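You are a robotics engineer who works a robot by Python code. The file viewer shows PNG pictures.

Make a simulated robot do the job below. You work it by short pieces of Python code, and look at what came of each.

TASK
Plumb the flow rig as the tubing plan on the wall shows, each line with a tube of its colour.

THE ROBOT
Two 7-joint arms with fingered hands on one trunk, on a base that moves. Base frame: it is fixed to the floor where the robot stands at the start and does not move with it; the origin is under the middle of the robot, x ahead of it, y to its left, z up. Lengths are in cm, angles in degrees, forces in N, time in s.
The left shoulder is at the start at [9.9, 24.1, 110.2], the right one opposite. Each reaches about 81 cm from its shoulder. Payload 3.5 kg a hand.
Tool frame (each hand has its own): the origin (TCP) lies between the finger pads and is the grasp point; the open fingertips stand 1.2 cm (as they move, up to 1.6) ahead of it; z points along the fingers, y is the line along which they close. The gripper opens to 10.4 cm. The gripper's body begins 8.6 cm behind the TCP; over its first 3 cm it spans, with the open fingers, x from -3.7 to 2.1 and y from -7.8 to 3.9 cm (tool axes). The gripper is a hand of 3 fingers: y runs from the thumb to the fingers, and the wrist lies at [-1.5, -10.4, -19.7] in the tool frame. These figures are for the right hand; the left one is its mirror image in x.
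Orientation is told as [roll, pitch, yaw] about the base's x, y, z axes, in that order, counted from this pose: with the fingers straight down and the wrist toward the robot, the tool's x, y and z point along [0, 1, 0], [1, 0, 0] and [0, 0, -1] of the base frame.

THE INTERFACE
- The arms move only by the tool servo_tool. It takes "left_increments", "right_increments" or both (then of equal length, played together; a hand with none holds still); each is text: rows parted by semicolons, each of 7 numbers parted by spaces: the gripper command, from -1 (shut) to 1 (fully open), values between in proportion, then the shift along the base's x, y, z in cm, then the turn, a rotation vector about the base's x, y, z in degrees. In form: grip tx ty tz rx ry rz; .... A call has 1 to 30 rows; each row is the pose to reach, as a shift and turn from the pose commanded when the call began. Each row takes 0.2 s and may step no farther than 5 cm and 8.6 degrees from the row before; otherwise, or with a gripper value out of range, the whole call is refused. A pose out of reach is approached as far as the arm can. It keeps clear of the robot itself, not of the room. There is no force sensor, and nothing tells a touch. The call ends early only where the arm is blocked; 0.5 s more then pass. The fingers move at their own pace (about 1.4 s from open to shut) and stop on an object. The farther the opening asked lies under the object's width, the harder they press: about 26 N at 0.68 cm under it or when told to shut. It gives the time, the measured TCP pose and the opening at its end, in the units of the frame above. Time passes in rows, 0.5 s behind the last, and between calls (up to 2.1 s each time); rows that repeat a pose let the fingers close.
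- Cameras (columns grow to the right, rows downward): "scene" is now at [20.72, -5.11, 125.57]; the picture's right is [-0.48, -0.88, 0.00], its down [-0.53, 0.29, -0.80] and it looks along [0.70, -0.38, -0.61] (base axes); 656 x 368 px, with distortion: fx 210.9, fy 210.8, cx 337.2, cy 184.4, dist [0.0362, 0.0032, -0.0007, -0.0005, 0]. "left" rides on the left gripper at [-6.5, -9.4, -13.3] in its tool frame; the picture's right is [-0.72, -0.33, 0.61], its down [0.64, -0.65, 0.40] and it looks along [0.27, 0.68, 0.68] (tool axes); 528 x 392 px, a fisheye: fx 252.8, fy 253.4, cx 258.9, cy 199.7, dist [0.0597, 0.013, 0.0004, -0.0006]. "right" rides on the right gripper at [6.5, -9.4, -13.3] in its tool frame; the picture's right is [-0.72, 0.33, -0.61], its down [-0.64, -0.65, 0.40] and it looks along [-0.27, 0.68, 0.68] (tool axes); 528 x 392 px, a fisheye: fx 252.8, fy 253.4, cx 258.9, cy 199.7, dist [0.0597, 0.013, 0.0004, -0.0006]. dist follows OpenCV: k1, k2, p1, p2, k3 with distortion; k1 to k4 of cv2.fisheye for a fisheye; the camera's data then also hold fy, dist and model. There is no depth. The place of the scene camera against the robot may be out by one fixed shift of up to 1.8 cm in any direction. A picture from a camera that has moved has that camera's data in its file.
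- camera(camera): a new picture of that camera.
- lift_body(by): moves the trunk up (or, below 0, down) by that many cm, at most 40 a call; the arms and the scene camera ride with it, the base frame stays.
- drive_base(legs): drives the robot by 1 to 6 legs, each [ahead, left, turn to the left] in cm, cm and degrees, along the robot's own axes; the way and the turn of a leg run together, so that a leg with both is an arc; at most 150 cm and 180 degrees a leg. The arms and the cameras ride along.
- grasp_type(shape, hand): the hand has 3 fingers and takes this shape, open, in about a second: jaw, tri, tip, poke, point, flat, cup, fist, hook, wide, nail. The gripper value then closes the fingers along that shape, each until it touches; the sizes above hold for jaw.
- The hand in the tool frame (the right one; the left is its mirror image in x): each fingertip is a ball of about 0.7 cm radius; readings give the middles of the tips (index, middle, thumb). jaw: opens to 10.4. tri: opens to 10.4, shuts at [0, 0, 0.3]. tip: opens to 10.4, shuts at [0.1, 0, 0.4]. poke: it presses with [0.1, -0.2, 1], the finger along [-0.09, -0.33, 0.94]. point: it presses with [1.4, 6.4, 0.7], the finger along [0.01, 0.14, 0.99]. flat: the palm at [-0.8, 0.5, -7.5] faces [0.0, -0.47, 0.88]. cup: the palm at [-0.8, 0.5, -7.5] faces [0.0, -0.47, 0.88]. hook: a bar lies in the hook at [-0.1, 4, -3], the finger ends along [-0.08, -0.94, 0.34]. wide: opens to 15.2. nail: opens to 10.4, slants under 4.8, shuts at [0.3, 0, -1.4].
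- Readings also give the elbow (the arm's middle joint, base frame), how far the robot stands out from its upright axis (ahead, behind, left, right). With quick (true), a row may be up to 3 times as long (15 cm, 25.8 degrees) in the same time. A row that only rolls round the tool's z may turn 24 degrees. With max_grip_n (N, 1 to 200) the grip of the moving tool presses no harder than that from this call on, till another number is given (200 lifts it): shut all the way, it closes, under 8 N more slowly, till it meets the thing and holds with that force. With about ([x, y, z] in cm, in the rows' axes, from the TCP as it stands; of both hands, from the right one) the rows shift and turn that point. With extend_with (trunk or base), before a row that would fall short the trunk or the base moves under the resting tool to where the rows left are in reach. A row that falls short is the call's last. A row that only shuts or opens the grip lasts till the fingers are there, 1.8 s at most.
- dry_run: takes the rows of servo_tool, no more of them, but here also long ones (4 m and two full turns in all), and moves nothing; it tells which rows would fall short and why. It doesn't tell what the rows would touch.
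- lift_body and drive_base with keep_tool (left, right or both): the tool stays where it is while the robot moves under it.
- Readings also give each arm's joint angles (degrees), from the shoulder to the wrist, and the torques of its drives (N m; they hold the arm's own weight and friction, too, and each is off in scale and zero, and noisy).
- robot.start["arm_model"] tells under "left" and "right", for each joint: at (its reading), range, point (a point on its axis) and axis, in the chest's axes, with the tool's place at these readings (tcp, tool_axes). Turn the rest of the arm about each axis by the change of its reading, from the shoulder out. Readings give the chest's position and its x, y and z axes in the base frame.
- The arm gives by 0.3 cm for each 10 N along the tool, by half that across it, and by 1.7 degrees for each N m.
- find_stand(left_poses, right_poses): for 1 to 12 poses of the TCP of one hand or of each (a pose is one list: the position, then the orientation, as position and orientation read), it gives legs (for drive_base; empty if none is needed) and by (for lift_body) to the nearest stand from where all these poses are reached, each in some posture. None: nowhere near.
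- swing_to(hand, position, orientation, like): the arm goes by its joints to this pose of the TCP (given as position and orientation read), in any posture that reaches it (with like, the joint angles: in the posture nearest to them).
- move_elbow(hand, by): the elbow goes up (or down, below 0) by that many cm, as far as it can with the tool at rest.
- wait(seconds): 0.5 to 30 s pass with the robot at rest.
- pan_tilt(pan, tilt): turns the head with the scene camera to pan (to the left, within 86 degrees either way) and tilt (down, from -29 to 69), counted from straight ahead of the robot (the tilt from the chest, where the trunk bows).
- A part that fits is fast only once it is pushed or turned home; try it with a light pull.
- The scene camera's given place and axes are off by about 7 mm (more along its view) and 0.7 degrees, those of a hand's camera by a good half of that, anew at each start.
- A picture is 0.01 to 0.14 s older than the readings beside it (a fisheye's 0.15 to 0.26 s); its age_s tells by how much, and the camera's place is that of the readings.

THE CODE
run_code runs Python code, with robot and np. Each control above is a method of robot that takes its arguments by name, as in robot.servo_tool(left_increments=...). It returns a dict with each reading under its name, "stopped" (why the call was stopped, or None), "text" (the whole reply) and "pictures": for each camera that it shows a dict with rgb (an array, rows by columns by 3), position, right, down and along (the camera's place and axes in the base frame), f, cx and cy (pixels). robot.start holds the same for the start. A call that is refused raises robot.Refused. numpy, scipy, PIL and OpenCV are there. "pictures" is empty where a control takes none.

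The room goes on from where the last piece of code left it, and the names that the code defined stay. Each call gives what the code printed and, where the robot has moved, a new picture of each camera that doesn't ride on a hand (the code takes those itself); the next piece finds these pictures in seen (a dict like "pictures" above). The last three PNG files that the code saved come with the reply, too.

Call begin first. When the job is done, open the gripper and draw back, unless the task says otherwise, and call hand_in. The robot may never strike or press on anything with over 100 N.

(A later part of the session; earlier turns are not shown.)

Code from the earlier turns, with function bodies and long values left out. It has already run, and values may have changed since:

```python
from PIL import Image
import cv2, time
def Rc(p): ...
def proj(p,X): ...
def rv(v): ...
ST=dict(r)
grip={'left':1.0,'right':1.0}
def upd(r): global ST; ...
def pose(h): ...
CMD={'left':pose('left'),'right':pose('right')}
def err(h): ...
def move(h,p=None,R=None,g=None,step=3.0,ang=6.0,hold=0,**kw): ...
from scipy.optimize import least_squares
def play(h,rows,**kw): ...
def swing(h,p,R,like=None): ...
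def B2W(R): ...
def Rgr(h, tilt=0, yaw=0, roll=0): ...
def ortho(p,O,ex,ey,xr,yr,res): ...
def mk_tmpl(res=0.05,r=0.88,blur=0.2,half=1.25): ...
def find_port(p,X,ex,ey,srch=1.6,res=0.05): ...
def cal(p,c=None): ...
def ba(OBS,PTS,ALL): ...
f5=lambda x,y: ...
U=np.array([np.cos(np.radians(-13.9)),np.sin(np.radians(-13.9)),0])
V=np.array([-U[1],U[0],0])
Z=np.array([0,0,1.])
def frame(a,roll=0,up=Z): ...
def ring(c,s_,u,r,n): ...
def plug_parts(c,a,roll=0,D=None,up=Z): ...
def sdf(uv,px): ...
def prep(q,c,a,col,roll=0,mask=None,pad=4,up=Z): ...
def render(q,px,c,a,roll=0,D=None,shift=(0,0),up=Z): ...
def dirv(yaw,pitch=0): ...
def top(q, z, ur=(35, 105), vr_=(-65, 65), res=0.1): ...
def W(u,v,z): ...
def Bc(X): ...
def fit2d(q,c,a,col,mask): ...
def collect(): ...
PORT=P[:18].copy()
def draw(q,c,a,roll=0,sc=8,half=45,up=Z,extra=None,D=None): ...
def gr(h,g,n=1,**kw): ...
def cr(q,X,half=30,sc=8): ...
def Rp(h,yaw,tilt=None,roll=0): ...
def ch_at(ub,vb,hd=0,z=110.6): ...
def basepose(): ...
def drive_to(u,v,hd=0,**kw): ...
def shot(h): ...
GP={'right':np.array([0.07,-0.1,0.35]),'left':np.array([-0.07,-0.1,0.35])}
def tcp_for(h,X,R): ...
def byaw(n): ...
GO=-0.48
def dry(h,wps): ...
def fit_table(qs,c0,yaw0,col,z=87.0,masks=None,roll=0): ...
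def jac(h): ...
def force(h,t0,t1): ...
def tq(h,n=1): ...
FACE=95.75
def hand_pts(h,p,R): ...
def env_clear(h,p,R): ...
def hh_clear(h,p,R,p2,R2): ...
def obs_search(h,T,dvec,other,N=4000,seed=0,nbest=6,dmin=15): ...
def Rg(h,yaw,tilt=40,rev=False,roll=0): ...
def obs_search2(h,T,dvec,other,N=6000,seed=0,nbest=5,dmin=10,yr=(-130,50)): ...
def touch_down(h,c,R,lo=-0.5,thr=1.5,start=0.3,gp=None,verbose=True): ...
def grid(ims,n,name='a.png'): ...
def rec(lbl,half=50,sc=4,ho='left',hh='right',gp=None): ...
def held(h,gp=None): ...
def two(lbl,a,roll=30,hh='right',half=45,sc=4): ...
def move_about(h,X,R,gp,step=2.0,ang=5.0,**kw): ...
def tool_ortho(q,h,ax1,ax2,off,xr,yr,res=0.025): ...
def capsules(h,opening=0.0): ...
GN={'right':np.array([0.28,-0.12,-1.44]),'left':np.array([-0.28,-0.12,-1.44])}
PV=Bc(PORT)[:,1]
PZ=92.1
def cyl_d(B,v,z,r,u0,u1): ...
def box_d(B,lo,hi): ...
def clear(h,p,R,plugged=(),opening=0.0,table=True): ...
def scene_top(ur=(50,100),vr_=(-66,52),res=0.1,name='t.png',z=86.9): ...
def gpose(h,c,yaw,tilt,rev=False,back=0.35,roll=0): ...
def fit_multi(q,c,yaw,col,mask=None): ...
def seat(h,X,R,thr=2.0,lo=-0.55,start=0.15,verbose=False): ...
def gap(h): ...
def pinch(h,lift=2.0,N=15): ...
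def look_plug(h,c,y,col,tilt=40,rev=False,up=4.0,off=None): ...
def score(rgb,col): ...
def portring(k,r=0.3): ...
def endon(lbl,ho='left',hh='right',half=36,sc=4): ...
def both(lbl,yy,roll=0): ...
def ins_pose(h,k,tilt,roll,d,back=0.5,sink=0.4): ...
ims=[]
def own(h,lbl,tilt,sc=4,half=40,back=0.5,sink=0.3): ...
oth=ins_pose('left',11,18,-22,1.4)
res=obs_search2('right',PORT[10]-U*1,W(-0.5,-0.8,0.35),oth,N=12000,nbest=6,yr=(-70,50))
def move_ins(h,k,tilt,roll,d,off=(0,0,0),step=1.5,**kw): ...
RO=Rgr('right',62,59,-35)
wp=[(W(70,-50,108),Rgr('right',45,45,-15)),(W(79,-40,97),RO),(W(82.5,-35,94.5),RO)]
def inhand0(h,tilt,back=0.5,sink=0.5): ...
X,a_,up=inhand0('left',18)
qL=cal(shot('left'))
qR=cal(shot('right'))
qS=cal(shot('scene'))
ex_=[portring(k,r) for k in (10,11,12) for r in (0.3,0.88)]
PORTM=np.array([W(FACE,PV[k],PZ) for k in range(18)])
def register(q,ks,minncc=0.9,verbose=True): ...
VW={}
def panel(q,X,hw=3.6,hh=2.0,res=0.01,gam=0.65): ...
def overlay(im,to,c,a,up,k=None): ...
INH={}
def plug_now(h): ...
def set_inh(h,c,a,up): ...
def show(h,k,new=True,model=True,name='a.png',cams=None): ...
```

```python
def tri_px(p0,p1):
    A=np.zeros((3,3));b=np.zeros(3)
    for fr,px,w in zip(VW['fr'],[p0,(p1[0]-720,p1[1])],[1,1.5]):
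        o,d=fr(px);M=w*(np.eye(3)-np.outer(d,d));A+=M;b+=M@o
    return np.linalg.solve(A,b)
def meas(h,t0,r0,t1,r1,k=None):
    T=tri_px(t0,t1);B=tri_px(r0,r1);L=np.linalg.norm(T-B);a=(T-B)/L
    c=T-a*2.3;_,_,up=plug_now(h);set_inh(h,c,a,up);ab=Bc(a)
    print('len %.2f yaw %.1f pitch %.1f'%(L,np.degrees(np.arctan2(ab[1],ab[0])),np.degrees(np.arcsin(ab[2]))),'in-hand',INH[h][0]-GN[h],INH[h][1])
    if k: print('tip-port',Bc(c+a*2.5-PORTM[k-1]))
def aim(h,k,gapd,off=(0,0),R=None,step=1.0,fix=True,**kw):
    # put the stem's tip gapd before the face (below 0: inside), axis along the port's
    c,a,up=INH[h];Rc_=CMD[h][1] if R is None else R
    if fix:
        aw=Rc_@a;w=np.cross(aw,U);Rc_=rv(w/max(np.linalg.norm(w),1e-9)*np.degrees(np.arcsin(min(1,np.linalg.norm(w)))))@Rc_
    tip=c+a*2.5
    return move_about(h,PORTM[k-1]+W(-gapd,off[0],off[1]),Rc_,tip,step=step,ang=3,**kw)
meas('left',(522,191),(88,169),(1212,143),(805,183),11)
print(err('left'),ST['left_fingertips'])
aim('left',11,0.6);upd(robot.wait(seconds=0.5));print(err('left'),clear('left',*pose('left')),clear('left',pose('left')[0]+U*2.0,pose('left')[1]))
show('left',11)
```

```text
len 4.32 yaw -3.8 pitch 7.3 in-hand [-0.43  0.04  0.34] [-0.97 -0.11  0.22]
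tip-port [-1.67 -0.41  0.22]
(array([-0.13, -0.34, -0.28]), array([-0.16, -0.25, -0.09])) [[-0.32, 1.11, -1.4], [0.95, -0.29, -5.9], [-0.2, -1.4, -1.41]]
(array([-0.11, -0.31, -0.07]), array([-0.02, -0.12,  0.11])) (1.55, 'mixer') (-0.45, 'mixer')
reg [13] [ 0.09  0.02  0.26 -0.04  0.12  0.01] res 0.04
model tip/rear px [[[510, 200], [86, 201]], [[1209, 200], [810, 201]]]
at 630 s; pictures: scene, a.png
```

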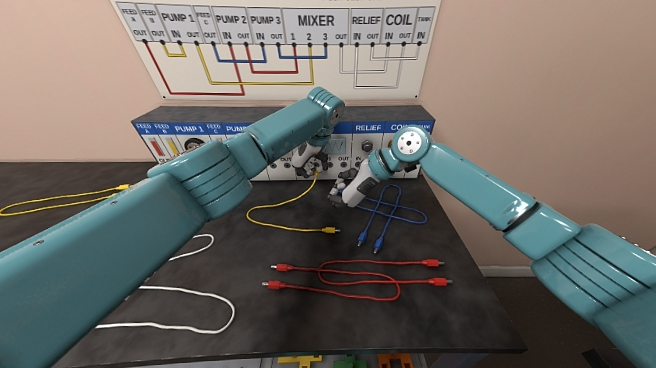

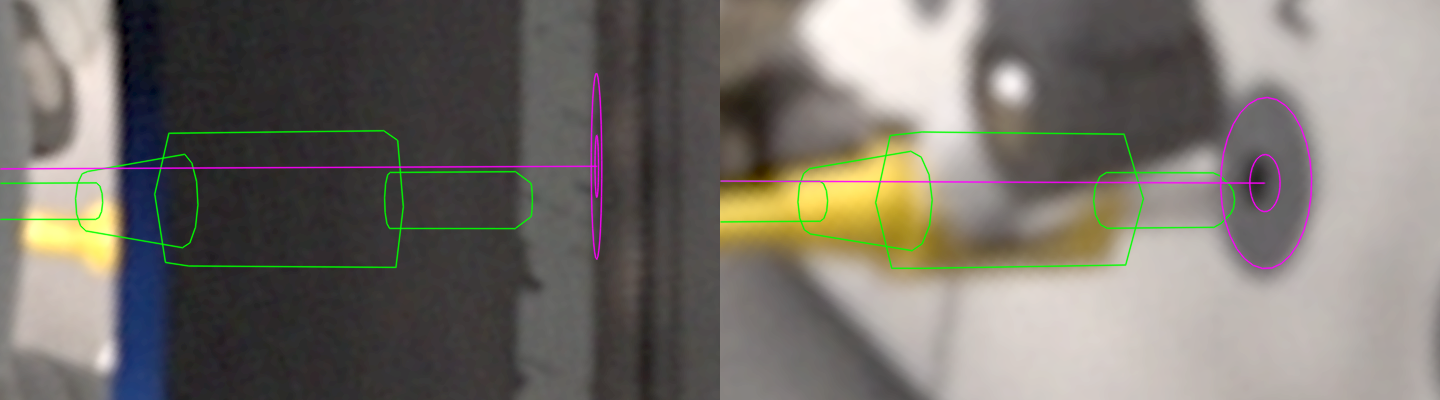

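```python
def aim(h,k,gapd,off=(0,0),R=None,step=1.0,fix=True,resync=True,**kw):
    if resync: CMD[h]=pose(h)
    c,a,up=INH[h];Rc_=CMD[h][1] if R is None else R
    if fix:
        aw=Rc_@a;w=np.cross(aw,U);Rc_=rv(w/max(np.linalg.norm(w),1e-9)*np.degrees(np.arcsin(min(1,np.linalg.norm(w)))))@Rc_
    tip=c+a*2.5
    return move_about(h,PORTM[k-1]+W(-gapd,off[0],off[1]),Rc_,tip,step=step,ang=3,**kw)
aim('left',11,3.2,fix=False);upd(robot.wait(seconds=0.5));print(err('left'),ST['left_fingertips'])
show('left',11)
```

```text
(array([ 0.11, -0.1 , -0.06]), array([ 0. , -0. , -0.1])) [[-0.31, 1.05, -1.4], [0.95, -0.29, -5.9], [-0.29, -1.26, -1.57]]
reg [10, 11, 12, 13] [ 0.1   0.04  0.19 -0.02  0.14 -0.01] res 0.45
model tip/rear px [[[510, 200], [87, 200]], [[1215, 200], [800, 201]]]
at 632 s; pictures: scene, a.png
```

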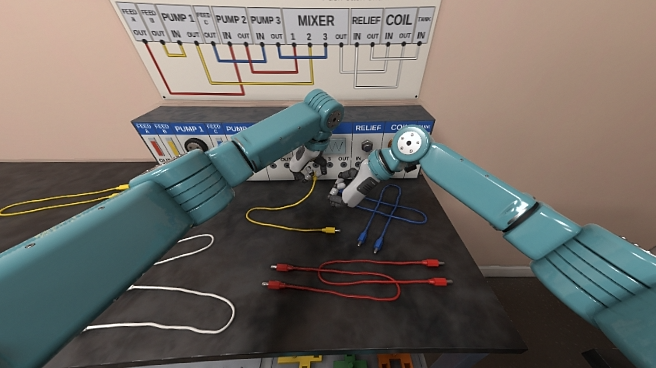

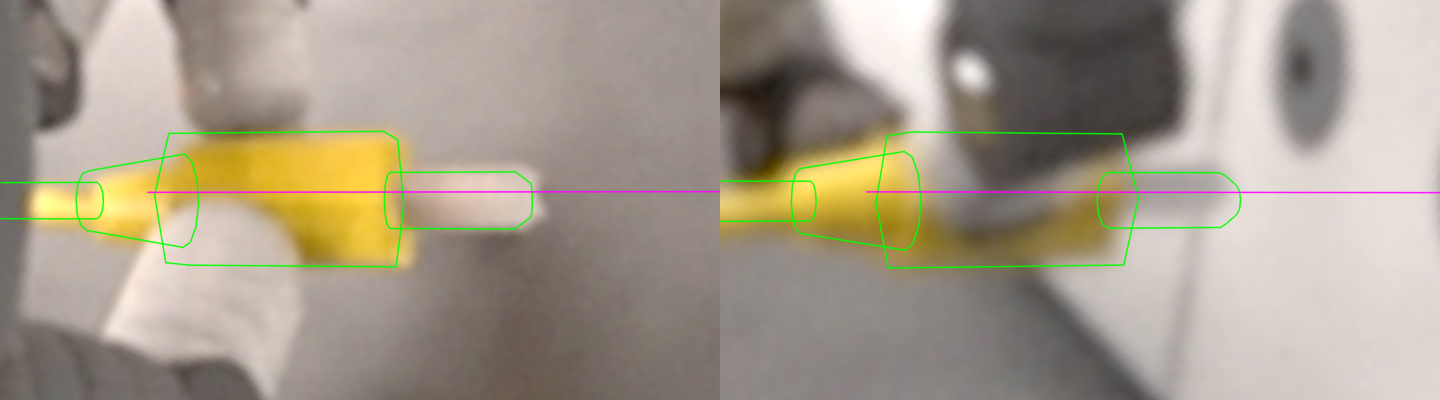

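```python
meas('left',(522,203),(90,205),(1205,192),(800,202),11)
aim('left',11,0.9,fix=False);aim('left',11,0.5,fix=False)
def tipnow(h,k):
    c,a,up=plug_now(h);return Bc(c+a*2.5-PORTM[k-1])
def side(h,k,lbl):
    o='left' if h=='right' else 'right'
    q=register(cal(shot(o)),[k-2,k-1,k+1,k+2,k+3,k-3],verbose=False)
    im,to,fr=panel(q,PORTM[k-1]-U*1.8,hw=3.0,hh=1.5,res=0.015);im=im.copy();c,a,up=plug_now(h)
    for P_ in plug_parts(c,a,0,up=up)[::3]: cv2.polylines(im,[cv2.convexHull((to(P_)*16).astype(np.int32))],True,(0,255,0),1,cv2.LINE_AA,4)
    cv2.putText(im,lbl,(5,20),0,0.6,(255,0,0),1);ims.append(im)
def push(h,k,dist,step=0.1,fmax=6,t0=None,pics=0):
    t0=tq(h,3) if t0 is None else t0;n=int(round(dist/step))
    for i in range(n):
        move(h,CMD[h][0]+U*step);F=force(h,t0,tq(h,2))
        print('  tip',tipnow(h,k),'F',F.round(1),'gap',gap(h))
        if pics and i%pics==pics-1: side(h,k,'%.2f'%tipnow(h,k)[0])
        if np.linalg.norm(F)>fmax: break
    return t0
ims=[];side('left',11,'start')
t0=push('left',11,1.2,fmax=4,pics=3);side('left',11,'end')
grid(ims,3)
```

```text
len 4.39 yaw 1.0 pitch 0.6 in-hand [-0.43  0.04  0.33] [-0.97 -0.09  0.21]
tip-port [-3.07 -0.03 -0.03]
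  tip [-0.38 -0.01  0.02] F [ 0.2 -0.  -0.3] gap 2.31
  tip [-0.31 -0.03  0.01] F [ 0.1  0.1 -0.1] gap 2.31
  tip [-0.19 -0.28 -0.06] F [-0.  -0.   0.3] gap 2.44
  tip [-0.23  0.01 -0.05] F [-0.1  0.1  0.2] gap 2.44
  tip [ 0.07 -0.02  0.08] F [ 0.2 -0.1 -0.3] gap 2.44
  tip [ 0.15 -0.06 -0.02] F [ 0.2  0.  -0. ] gap 2.49
  tip [ 0.22 -0.09  0.07] F [ 0.9 -0.1  0.2] gap 2.49
  tip [ 0.24  0.06 -0.11] F [ 1.4  0.4 -0.2] gap 2.49
  tip [ 0.35 -0.09  0.07] F [2.5 0.4 0.2] gap 2.31
  tip [ 0.44 -0.2  -0.11] F [3.8 0.5 0.1] gap 2.31
  tip [0.59 0.   0.06] F [4.3 0.6 0.3] gap 2.31
at 646 s; pictures: scene, a.png
```

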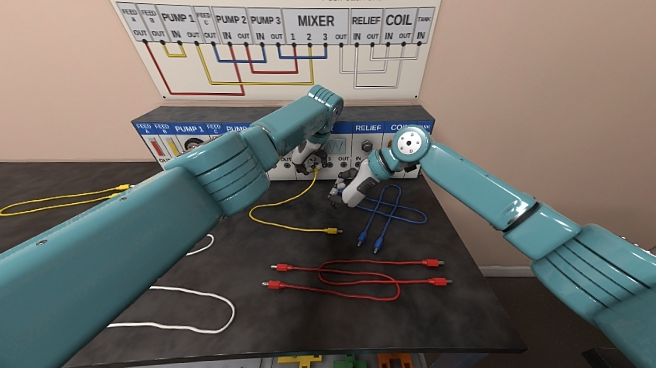

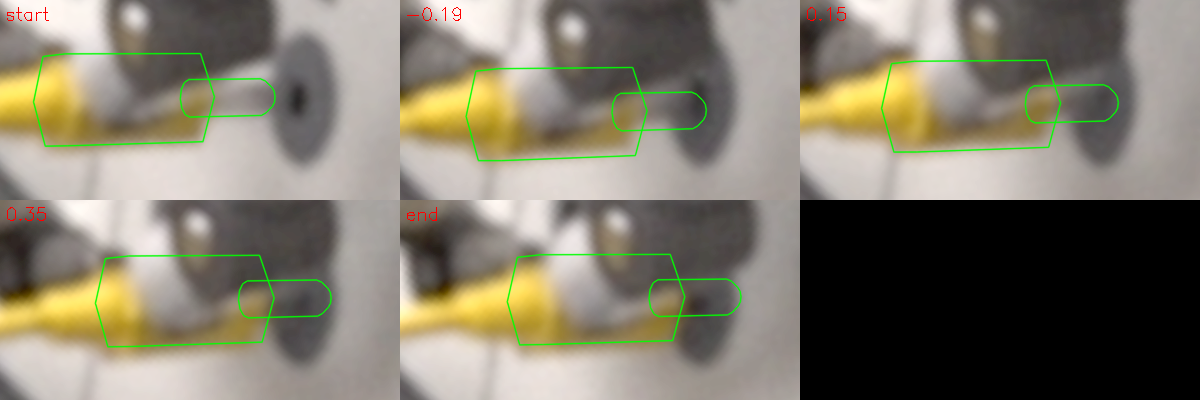

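```python
ims=[]
push('left',11,0.4,fmax=12,t0=t0,pics=2)
print(clear('left',*pose('left')),ST['left_fingertips'])
qS=cal(shot('scene'));ims.append(cr(qS,PORTM[10],25,8)[100:300]);grid(ims,3)
```

```text
tip [ 0.66 -0.08  0.08] F [ 4.2 -0.1  0.7] gap 2.31
  tip [ 0.85 -0.16  0.1 ] F [6.5 0.4 0. ] gap 2.31
  tip [ 0.85 -0.16  0.1 ] F [ 6.6  0.5 -0.1] gap 2.31
  tip [ 0.81 -0.05  0.28] F [ 6.6  2.7 -0.9] gap 2.26
(0.11, 'mixer') [[-0.31, 0.99, -1.44], [0.95, -0.29, -5.9], [-0.26, -1.27, -1.43]]
at 650 s; pictures: scene, a.png
```

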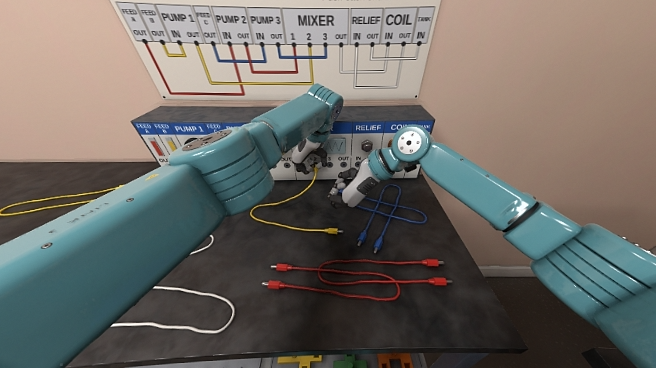

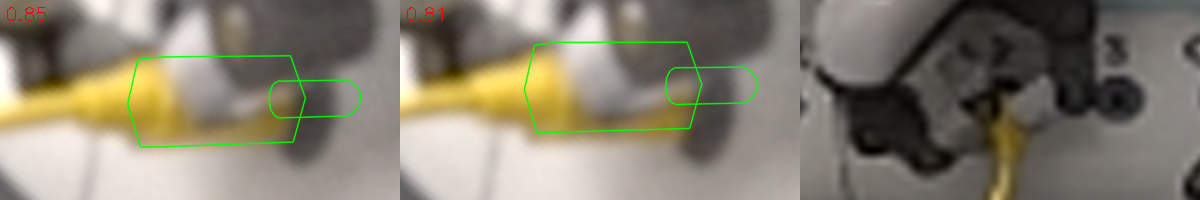

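```python
def lean(h,deg):
    c,a,up=plug_now(h);Xg=CMD[h][0]+CMD[h][1]@(GN[h]+[0,0,0.4])
    ax=CMD[h][1][:,1];Rn=rv(ax*deg)@CMD[h][1]
    if (Rn[:,2]@U)<(CMD[h][1][:,2]@U) and deg>0 or (deg<0 and (Rn[:,2]@U)>(CMD[h][1][:,2]@U)): Rn=rv(-ax*deg)@CMD[h][1]
    R0_,p0_=CMD[h][1],CMD[h][0];cw=p0_+R0_@INH[h][0];aw=R0_@INH[h][1];uw=R0_@INH[h][2]
    move_about(h,Xg,Rn,GN[h]+[0,0,0.4],ang=2)
    p1,R1=CMD[h];INH[h]=(R1.T@(cw-p1),R1.T@aw,R1.T@uw)
ims=[]
lean('left',10);print(force('left',t0,tq('left',2)),tipnow('left',11),gap('left'),clear('left',*pose('left')));side('left',11,'lean')
push('left',11,0.7,fmax=16,t0=t0,pics=2);side('left',11,'end')
print(clear('left',*pose('left')),ST['left_fingertips'])
grid(ims,3)
```

```text
[3.   2.09 0.45] [ 0.72 -0.21  0.04] 2.26 (0.8, 'mixer')
  tip [ 0.74 -0.22  0.06] F [6.5 1.4 2. ] gap 2.26
  tip [ 0.77 -0.22  0.05] F [9.1 1.2 0.8] gap 2.26
  tip [ 0.94 -0.07  0.04] F [11.2  0.6  0.3] gap 2.26
  tip [ 1.15 -0.05  0.06] F [11.6  0.1  0.6] gap 2.21
  tip [ 1.22 -0.12 -0.03] F [12.7  0.1 -0.2] gap 2.29
  tip [ 1.4  -0.08  0.13] F [11.1 -0.   0.3] gap 2.29
  tip [ 1.43 -0.09  0.17] F [12.9 -0.8 -0. ] gap 2.27
(0.09, 'mixer') [[-0.28, 1.09, -1.46], [0.95, -0.29, -5.9], [-0.2, -1.18, -1.56]]
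at 658 s; pictures: scene, a.png
```

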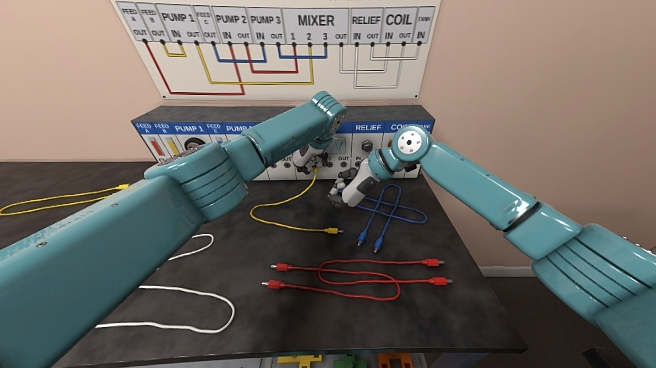

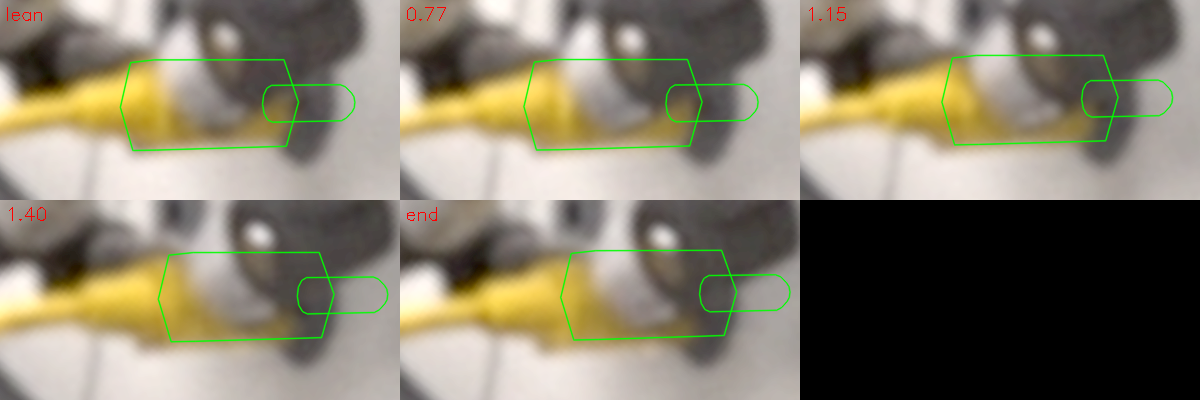

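```python
ims=[]
gr('left',-1,1,max_grip_n=40);upd(robot.wait(seconds=1));print(gap('left'),force('left',t0,tq('left',2)))
lean('left',6);print(force('left',t0,tq('left',2)),tipnow('left',11),gap('left'),clear('left',*pose('left')));side('left',11,'lean')
push('left',11,0.4,fmax=24,t0=t0,pics=2)
print(clear('left',*pose('left')),ST['left_fingertips'])
grid(ims,3)
```

```text
2.26 [12.66 -0.15 -0.74]
[13.31  0.78  0.69] [ 1.48 -0.16  0.02] 2.22 (0.3, 'mixer')
  tip [ 1.49 -0.16  0.01] F [16.1  1.  -0.1] gap 2.24
  tip [ 1.54 -0.17  0.01] F [18.3 -0.2 -0.1] gap 2.24
  tip [ 1.6  -0.08  0.02] F [17.4  0.8  1.1] gap 2.17
  tip [ 1.63 -0.01  0.1 ] F [16.9 -0.1  1.8] gap 2.17
(0.12, 'mixer') [[-0.37, 1.11, -1.29], [0.95, -0.29, -5.9], [-0.08, -1.06, -1.62]]
at 665 s; pictures: scene, a.png
```

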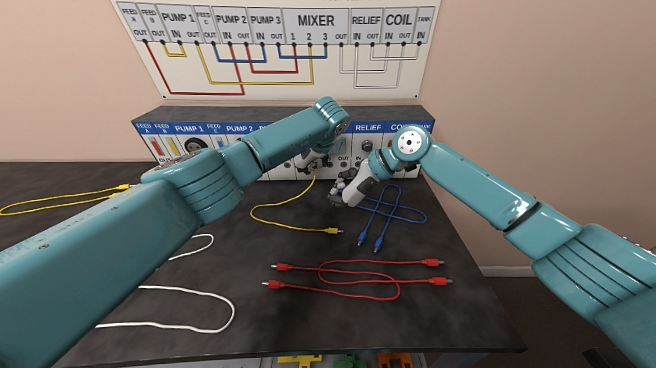

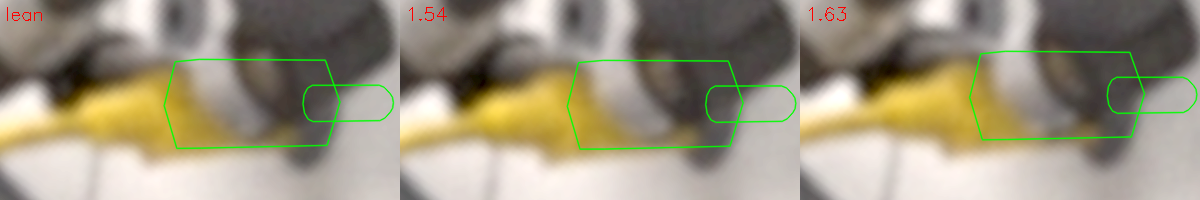

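```python
move('left',CMD['left'][0]-U*0.3)
gr('left',-0.55,1,max_grip_n=200);upd(robot.wait(seconds=0.5))
Rh=CMD['left'][1]
move('left',CMD['left'][0]-Rh[:,2]*2.5-U*0.5,step=1)
move('left',CMD['left'][0]+Z*2-U*4+V*1,Rg('left',0,25,True,-10),step=1.5)
upd(robot.wait(seconds=0.5))
def look_port(k,hs=('left','right'),name='a.png',depth=1.4):
    ims=[];VW['q']=[];VW['fr']=[];VW['to']=[]
    for h in hs:
        q=register(cal(shot(h)),[k-2,k-1,k+1,k+2,k+3,k-3],verbose=False)
        im,to,fr=panel(q,PORTM[k-1]-U*1.8);im=im.copy()
        c=PORTM[k-1]-U*(2.5-depth)
        for P_ in plug_parts(c,U,0)[:2]: cv2.polylines(im,[cv2.convexHull((to(P_)*16).astype(np.int32))],True,(0,255,0),1,cv2.LINE_AA,4)
        cv2.polylines(im,[(to(ring(PORTM[k-1],V,Z,0.9,30))*16).astype(np.int32)],True,(255,0,255),1,cv2.LINE_AA,4)
        ims.append(im);VW['q'].append(q);VW['fr'].append(fr);VW['to'].append(to)
    Image.fromarray(np.hstack(ims)).save(name)
look_port(11)
```

```text
at 670 s; pictures: scene, a.png
```

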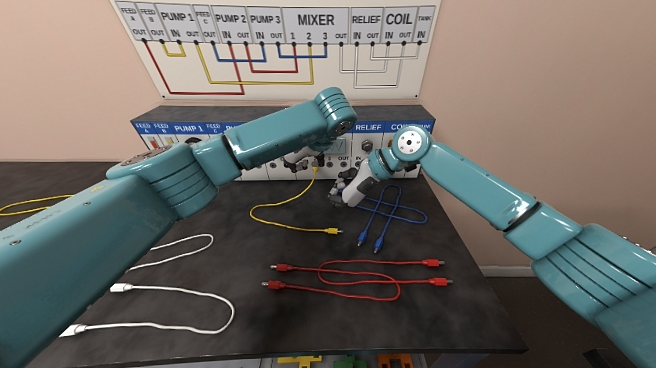

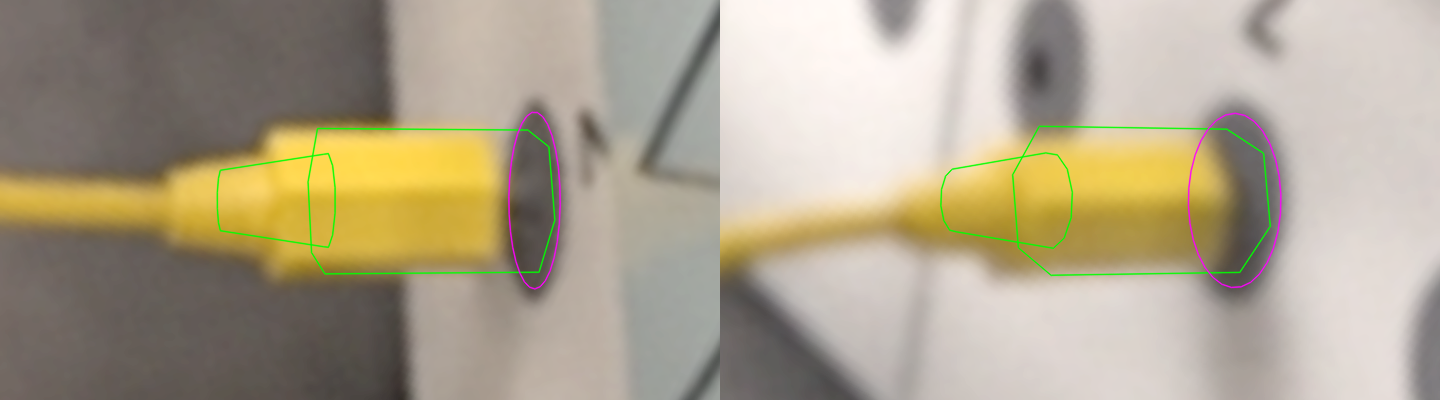

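```python
def shape(h,s_,g=GO):
    upd(robot.grasp_type(shape=s_,hand=h));grip[h]=1;gr(h,g,max_grip_n=200)
def settle(h,X,R,gp,n=1):
    # move so that the measured point gp is at X, taking out the standing error
    move_about(h,X,R,gp,step=1.5)
    for i in range(n):
        p_,R_=pose(h);e=X-(p_+R_@gp)
        if np.linalg.norm(e)>0.15: move(h,CMD[h][0]+e*0.8)
k=11;h='left'
move(h,CMD[h][0]+Z*3-U*5,step=2)
shape(h,'tip',-0.55)
Rt=Rg(h,0,35,True,0)
Xb=PORTM[k-1]-U*(0.5+2.2+0.95)
move_about(h,Xb+Z*3,Rt,GP[h]);settle(h,Xb,Rt,GP[h]);print(ST['left_joint angles'],Bc(held(h)-PORTM[k-1]))
gr(h,-1,1,max_grip_n=6);upd(robot.wait(seconds=1.5));print(gap(h))
look_port(11)
```

```text
Traceback (most recent call last):
  File "code77", line 15, in <module>
    move_about(h,Xb+Z*3,Rt,GP[h]);settle(h,Xb,Rt,GP[h]);print(ST['left_joint angles'],Bc(held(h)-PORTM[k-1]))
                                  ~~~~~~^^^^^^^^^^^^^^^
  File "code77", line 6, in settle
    move_about(h,X,R,gp,step=1.5)
    ~~~~~~~~~~^^^^^^^^^^^^^^^^^^^
  File "code45", line 17, in move_about
    return play(h,[(g,p-Rr@gp,Rr) for g,p,Rr in rows],**kw)
  File "code9", line 10, in play
    CMD[h]=pose(h); raise RuntimeError('short/stop: %s %s'%(r.get('stopped'),short(r)))
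                    ^^^^^^^^^^^^^^^^^^^^^^^^^^^^^^^^^^^^^^^^^^^^^^^^^^^^^^^^^^^^^^^^^^^
RuntimeError: short/stop: None [('left hand out of reach, approached as far as the arm can', 'row 2 (row 2: the arm would meet the other arm; short by 0.7 cm and 0.0 degrees)')]
at 677 s; pictures: scene
```

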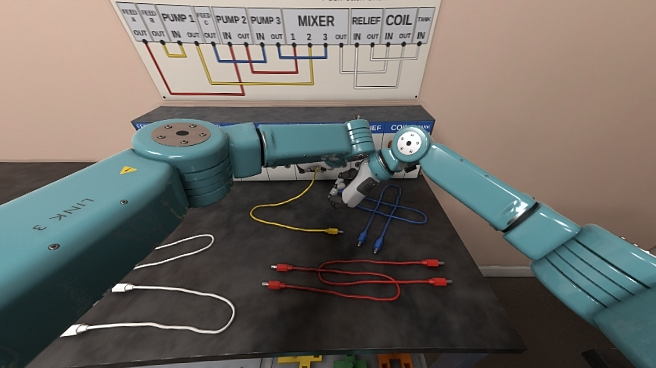

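```python
move('right',CMD['right'][0]-V*8+Z*1.5-U*1)
settle(h,Xb,Rt,GP[h]);print(ST['left_joint angles'],Bc(held(h)-PORTM[k-1]))
gr(h,-1,1,max_grip_n=6);upd(robot.wait(seconds=1.5));print(gap(h))
look_port(11)
```

```text
[102.0, 6.8, -101.9, 60.2, 52.9, -103.2, 165.2] [-3.64  0.25 -0.03]
1.6
at 682 s; pictures: scene, a.png
```

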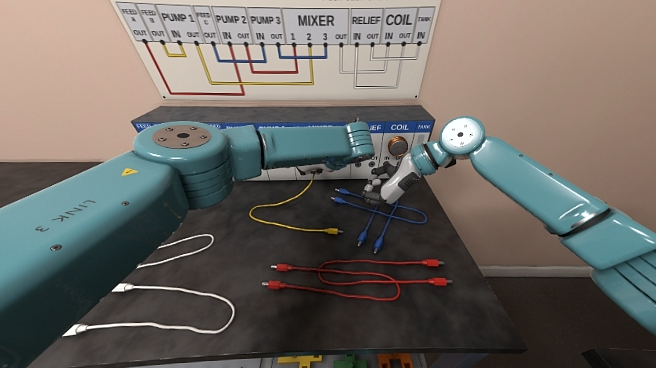

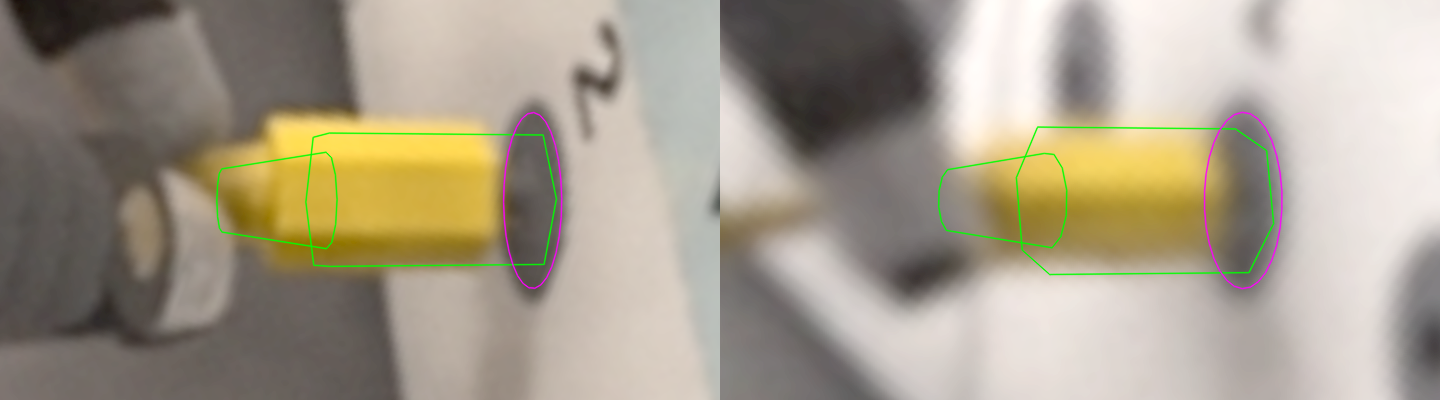

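```python
def front_gap(h,k,col):
    q=register(cal(shot(h)),[k-2,k-1,k+1,k+2,k+3,k-3],verbose=False)
    ds=np.arange(0,2.0,0.02);d=PORTM[k-1]-q['position'];d-=U*(d@U);d/=np.linalg.norm(d);sd=np.cross(U,d)
    S=score(q['rgb'],col);pr_=[]
    for s_ in (-0.3,0,0.3):
        uv=proj(q,PORTM[k-1]-ds[:,None]*U-d*0.62+sd*s_).astype(np.float32)
        pr_.append(cv2.remap(S,uv[None,:,0],uv[None,:,1],cv2.INTER_LINEAR)[0])
    pr_=np.mean(pr_,0)
    return q,pr_,ds
def depth_gap(h,k,col):
    q=register(cal(shot(h)),[k-2,k-1,k+1,k+2,k+3,k-3],verbose=False)
    ds=np.arange(-0.6,2.0,0.02);d=PORTM[k-1]-q['position'];d-=U*(d@U);d/=np.linalg.norm(d);sd=np.cross(U,d)
    S=score(q['rgb'],col);pr_=[]
    for s_ in (-0.25,0,0.25):
        uv=proj(q,PORTM[k-1]-ds[:,None]*U-d*0.64+sd*s_).astype(np.float32)
        pr_.append(cv2.remap(S,uv[None,:,0],uv[None,:,1],cv2.INTER_LINEAR)[0])
    pr_=np.mean(pr_,0);hi=np.median(pr_[-40:]);i0=np.argmin(pr_[:75]);thr=(hi+pr_[i0])/2
    i=i0+np.argmax(pr_[i0:]>thr)
    return float(round(ds[i],2))
t0=tq(h,3)
for i in range(16):
    move(h,CMD[h][0]+U*0.1);F=force(h,t0,tq(h,2));g_=depth_gap(h,k,'yellow')
    print(Bc(held(h)-PORTM[k-1]),F.round(1),gap(h),g_)
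    if np.linalg.norm(F)>30 or gap(h)>2.3: break
look_port(11)
```

```text
[-3.66  0.1   0.11] [ 1.8 -0.3 -0.2] 1.59 0.5
[-3.61  0.13  0.12] [ 3.7  0.2 -1.4] 1.57 0.5
[-3.61  0.13  0.12] [ 3.4  0.2 -1.2] 1.57 0.5
[-3.61 -0.05  0.08] [ 5.8  0.3 -1.5] 1.58 0.5
[-3.63  0.15  0.03] [ 6.6  1.3 -2.1] 1.58 0.52
[-3.63  0.15  0.03] [ 6.1  1.2 -1.9] 1.58 0.52
[-3.54  0.04  0.02] [ 8.   1.4 -2.8] 1.43 0.52
[-3.56 -0.01  0.08] [ 8.9  0.4 -2.8] 1.5 0.52
[-3.39 -0.01  0.05] [10.5  0.5 -3.2] 1.5 0.52
[-3.47  0.11  0.12] [11.7 -0.  -3.8] 1.45 0.52
[-3.26  0.13  0.07] [12.4  0.1 -2.9] 1.46 0.52
[-3.19  0.12  0.11] [12.4 -0.3 -2.3] 1.46 0.52
[-3.23  0.16  0.13] [14.9 -0.3 -3.6] 1.48 0.52
[-3.23 -0.02 -0.01] [15.6 -0.7 -2.8] 1.44 0.52
[-3.13  0.03  0.11] [17.3  0.  -2.6] 1.44 0.52
[-3.1   0.05  0.14] [18.1  1.2 -3.3] 1.57 0.52
at 698 s; pictures: scene, a.png
```

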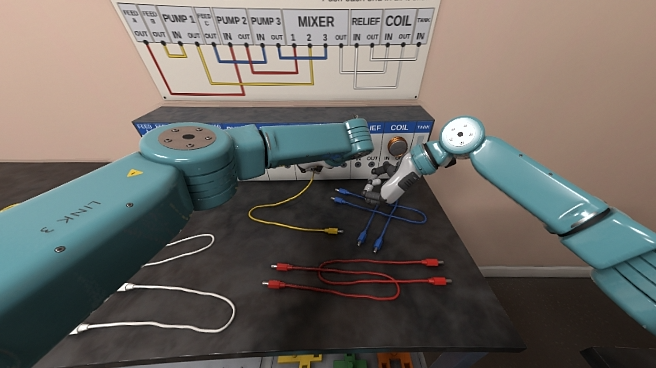

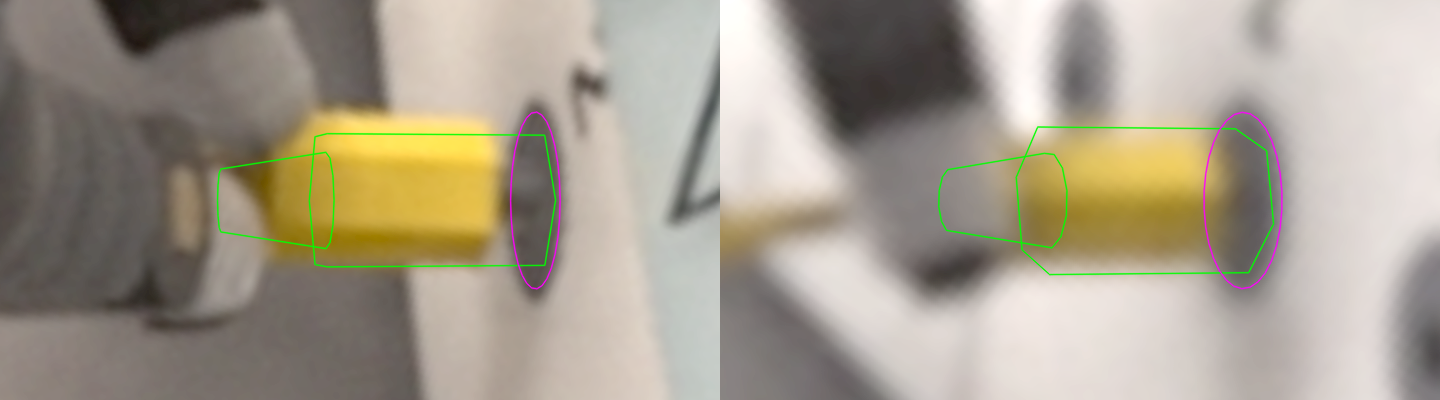

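```python
gr(h,-1,1,max_grip_n=12)
for i in range(14):
    move(h,CMD[h][0]+U*0.12+Z*0.015);F=force(h,t0,tq(h,2));g_=depth_gap(h,k,'yellow')
    print(Bc(held(h)-PORTM[k-1]),F.round(1),gap(h),g_)
    if np.linalg.norm(F)>38 or gap(h)>2.2 or g_<0.2: break
look_port(11)
```

```text
[-3.02  0.1   0.07] [21.1  0.3 -3.8] 1.5 0.52
[-2.95  0.06  0.05] [23.6 -0.7 -3.7] 1.44 0.5
[-2.55  0.06  0.53] [20.  -0.6 -6.9] 1.38 0.48
[-2.57 -0.08  0.48] [15.1  1.  -8.7] 1.26 0.48
[-2.56 -0.09  0.48] [15.9  1.  -8.8] 1.26 0.48
[-2.52 -0.06  0.39] [ 18.1   1.7 -10.2] 1.22 0.48
[-2.55 -0.03  0.5 ] [19.   2.  -8.9] 1.25 0.48
no ports
[-2.46 -0.09  0.42] [20.9  2.4 -9. ] 1.26 0.24
[-2.22 -0.14  0.49] [22.   1.9 -8.5] 1.12 0.46
[-2.22 -0.14  0.49] [21.5  2.  -8. ] 1.12 0.46
[-2.3  -0.05  0.56] [23.7  1.6 -8.3] 1.2 0.48
[-2.08 -0.03  0.52] [24.3  2.3 -8.6] 1.11 0.44
no ports
[-2.01 -0.15  0.46] [23.8  2.6 -8.8] 1.08 0.26
[-1.94 -0.13  0.54] [27.   2.8 -8.1] 1.15 0.44
at 712 s; pictures: scene, a.png
```

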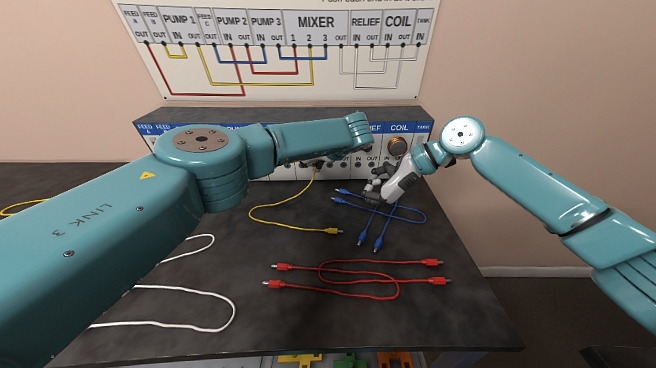

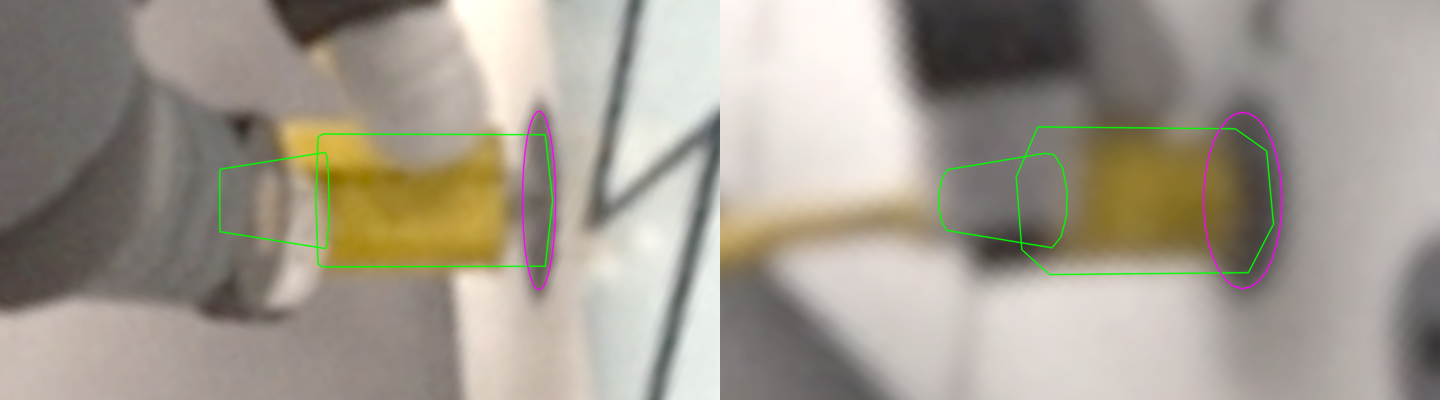

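```python
CMDp=CMD[h][0].copy()
move(h,CMDp-U*1.5,step=0.5)
move(h,CMD[h][0]-U*1.3,step=0.5,g=-0.5,max_grip_n=200);upd(robot.wait(seconds=0.7))
print(force(h,t0,tq(h,2)),Bc(held(h)-PORTM[k-1]),gap(h),depth_gap(h,k,'yellow'))
CMD[h]=(pose(h)[0],Rt)
settle(h,PORTM[k-1]-U*1.7,Rt,GP[h]);print(Bc(held(h)-PORTM[k-1]))
t0=tq(h,3)
gr(h,-1,1,max_grip_n=14);upd(robot.wait(seconds=1.5));print(gap(h),force(h,t0,tq(h,2)))
for i in range(10):
    move(h,CMD[h][0]-U*0.1);F=force(h,t0,tq(h,2));g_=depth_gap(h,k,'yellow')
    print(Bc(held(h)-PORTM[k-1]),F.round(1),gap(h),g_)
    if F[0]<-9 or g_>0.8: break
look_port(11)
```

```text
[-0.85 -1.04  0.33] [-3.27  0.41  0.33] 4.07 0.34
[-1.8  -0.01 -0.17]
2.21 [ 0.01  0.05 -0.22]
[-1.84 -0.07 -0.06] [-0.  -0.  -0.2] 2.21 0.32
[-1.71 -0.08 -0.23] [-2.  -1.  -1.3] 2.17 0.34
[-1.71 -0.11 -0.16] [-4.5 -0.2 -1.2] 2.27 0.34
[-1.87 -0.12 -0.27] [-5.8 -0.7 -0.9] 2.2 0.34
[-1.83 -0.04 -0.26] [-8.   0.1 -1.8] 2.2 0.36
[-1.87 -0.01 -0.06] [-8.  -0.4 -0.3] 2.14 0.4
[-2.28 -0.13 -0.26] [-2.6 -1.5  0.3] 2.21 0.96
at 727 s; pictures: scene, a.png
```

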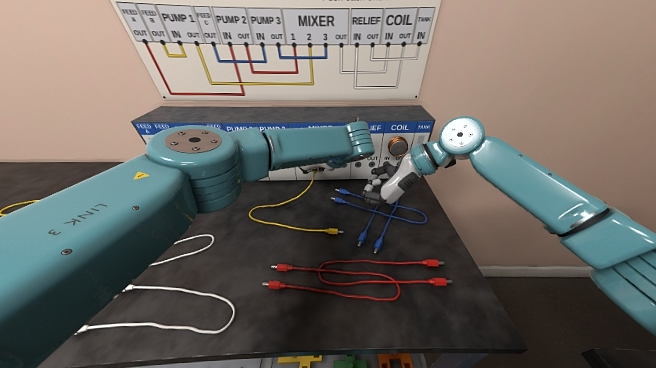

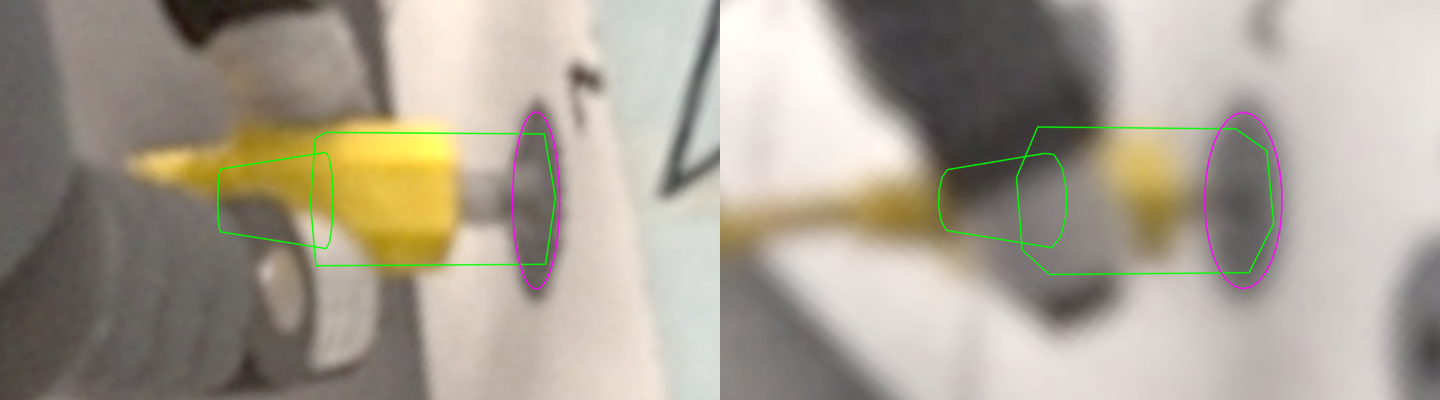

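```python
qR0=register(cal(shot('right')),[9,10,12,13,14,15],verbose=True)
def edge_gap(q,k,col):
    ds=np.arange(-0.6,2.0,0.02);d=PORTM[k-1]-q['position'];d-=U*(d@U);d/=np.linalg.norm(d);sd=np.cross(U,d)
    S=score(q['rgb'],col);pr_=[]
    for s_ in (-0.25,0,0.25):
        uv=proj(q,PORTM[k-1]-ds[:,None]*U-d*0.64+sd*s_).astype(np.float32)
        pr_.append(cv2.remap(S,uv[None,:,0],uv[None,:,1],cv2.INTER_LINEAR)[0])
    pr_=np.mean(pr_,0);hi=pr_.max();thr=(hi+pr_[:10].mean())/2;i=np.argmax(pr_>thr)
    return float(round(ds[i-1]+0.02*(thr-pr_[i-1])/(pr_[i]-pr_[i-1]),2))
gr(h,-1,1,max_grip_n=20)
for i in range(28):
    move(h,CMD[h][0]+U*0.06);F=force(h,t0,tq(h,2))
    qr=dict(qR0);qr['rgb']=shot('right')['rgb']
    print(i,F.round(1),gap(h),'R',edge_gap(qr,k,'yellow'),'L',edge_gap(cal(shot('left')),k,'yellow'))
    if F[0]>17: break
look_port(11)
```

```text
reg [12, 13, 14, 15] [ 0.13 -0.02  0.02 -0.05  0.    0.02] res 0.5
0 [ 2.2 -0.4  0.6] 2.23 R 1.09 L 0.98
1 [ 3.1 -0.4  0.2] 2.23 R 1.06 L 0.95
2 [ 3.2 -0.4  0. ] 2.23 R 1.03 L 0.83
3 [ 4.4 -0.5 -0.1] 2.24 R 0.95 L 0.8
4 [ 4.3 -0.7 -0.6] 2.24 R 0.94 L 0.86
5 [ 4.7 -0.3 -1.7] 2.24 R 0.84 L 0.82
6 [ 4.  -0.4 -0.8] 2.24 R 0.67 L 0.65
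7 [ 3.6 -0.5 -0.7] 2.24 R 0.68 L 0.65
8 [ 5.6 -0.8 -0.5] 2.24 R 0.63 L 0.64
9 [ 6.6 -0.7 -1.2] 2.24 R 0.62 L 0.63
10 [ 6.4 -0.6 -1.2] 2.24 R 0.6 L 0.62
11 [ 6.9 -0.7 -0.8] 2.24 R 0.49 L 0.48
12 [ 8.3 -0.8 -1.7] 2.24 R 0.44 L 0.47
13 [ 7.  -0.9 -1.3] 2.24 R 0.45 L 0.46
14 [ 7.1 -0.9 -1.4] 2.24 R 0.45 L 0.46
15 [ 9.4 -1.2 -1.6] 2.24 R 0.39 L 0.53
16 [10.9 -1.5 -1.6] 2.24 R 0.34 L 0.48
17 [11.9 -1.6 -1.8] 2.24 R 0.31 L 0.43
18 [11.7 -1.5 -1.6] 2.24 R 0.3 L 0.43
19 [ 8.8 -1.4 -0.9] 2.16 R 0.04 L -0.11
20 [ 8.9 -0.4 -1.3] 2.16 R 0.05 L -0.11
21 [ 9.4 -0.9 -1.7] 2.16 R -0.08 L -0.04
22 [ 8.9 -0.4 -0.6] 2.16 R -0.06 L -0.07
23 [ 8.9 -0.2 -0.8] 2.16 R -0.08 L -0.07
24 [11.5 -0.  -0.6] 2.22 R -0.08 L -0.14
25 [11.3 -0.  -0.7] 2.22 R -0.09 L -0.14
26 [12.6  0.2 -1.7] 2.22 R -0.1 L -0.14
27 [14.6 -0.3 -1.6] 2.22 R -0.11 L -0.09
at 754 s; pictures: scene, a.png
```

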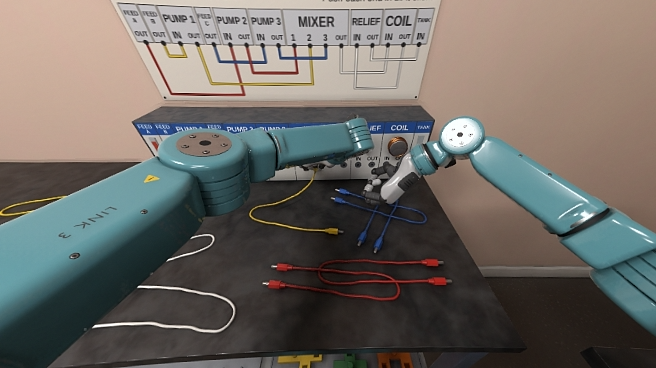

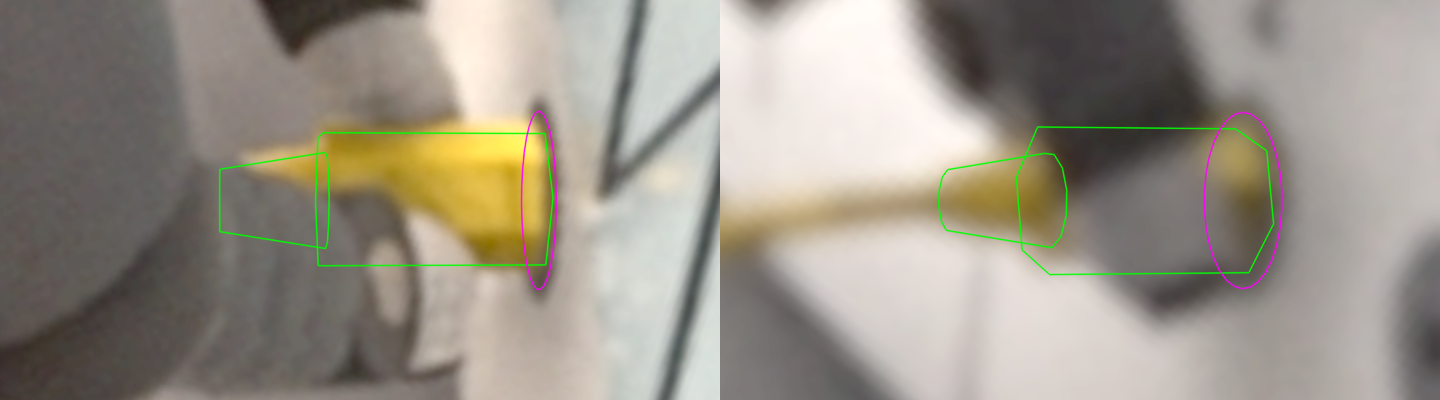

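```python
move(h,CMD[h][0]+U*0.1);print(force(h,t0,tq(h,2)))
move(h,CMD[h][0]-U*0.7,step=0.4);print(force(h,t0,tq(h,2)))
gr(h,-0.52,1,max_grip_n=200);upd(robot.wait(seconds=0.5))
move(h,CMD[h][0]+Z*2.5-U*1.0,step=1)
move(h,CMD[h][0]+Z*1-U*3.5,step=1.5);upd(robot.wait(seconds=0.5))
look_port(11);print([edge_gap(q,11,'yellow') for q in VW['q']])
DONE={11:'yellow'}
move('right',W(70,-52,108),Rgr('right',45,30,-10))
move('left',W(75,-10,112),Rg('left',-40,20,True))
qs=scene_top((50,98),(-66,20),0.08,name='t.png')
```

```text
[17.12 -0.88 -1.74]
[0.65 1.93 0.97]
[0.02, 0.12]
at 765 s; pictures: scene, a.png, t.png
```

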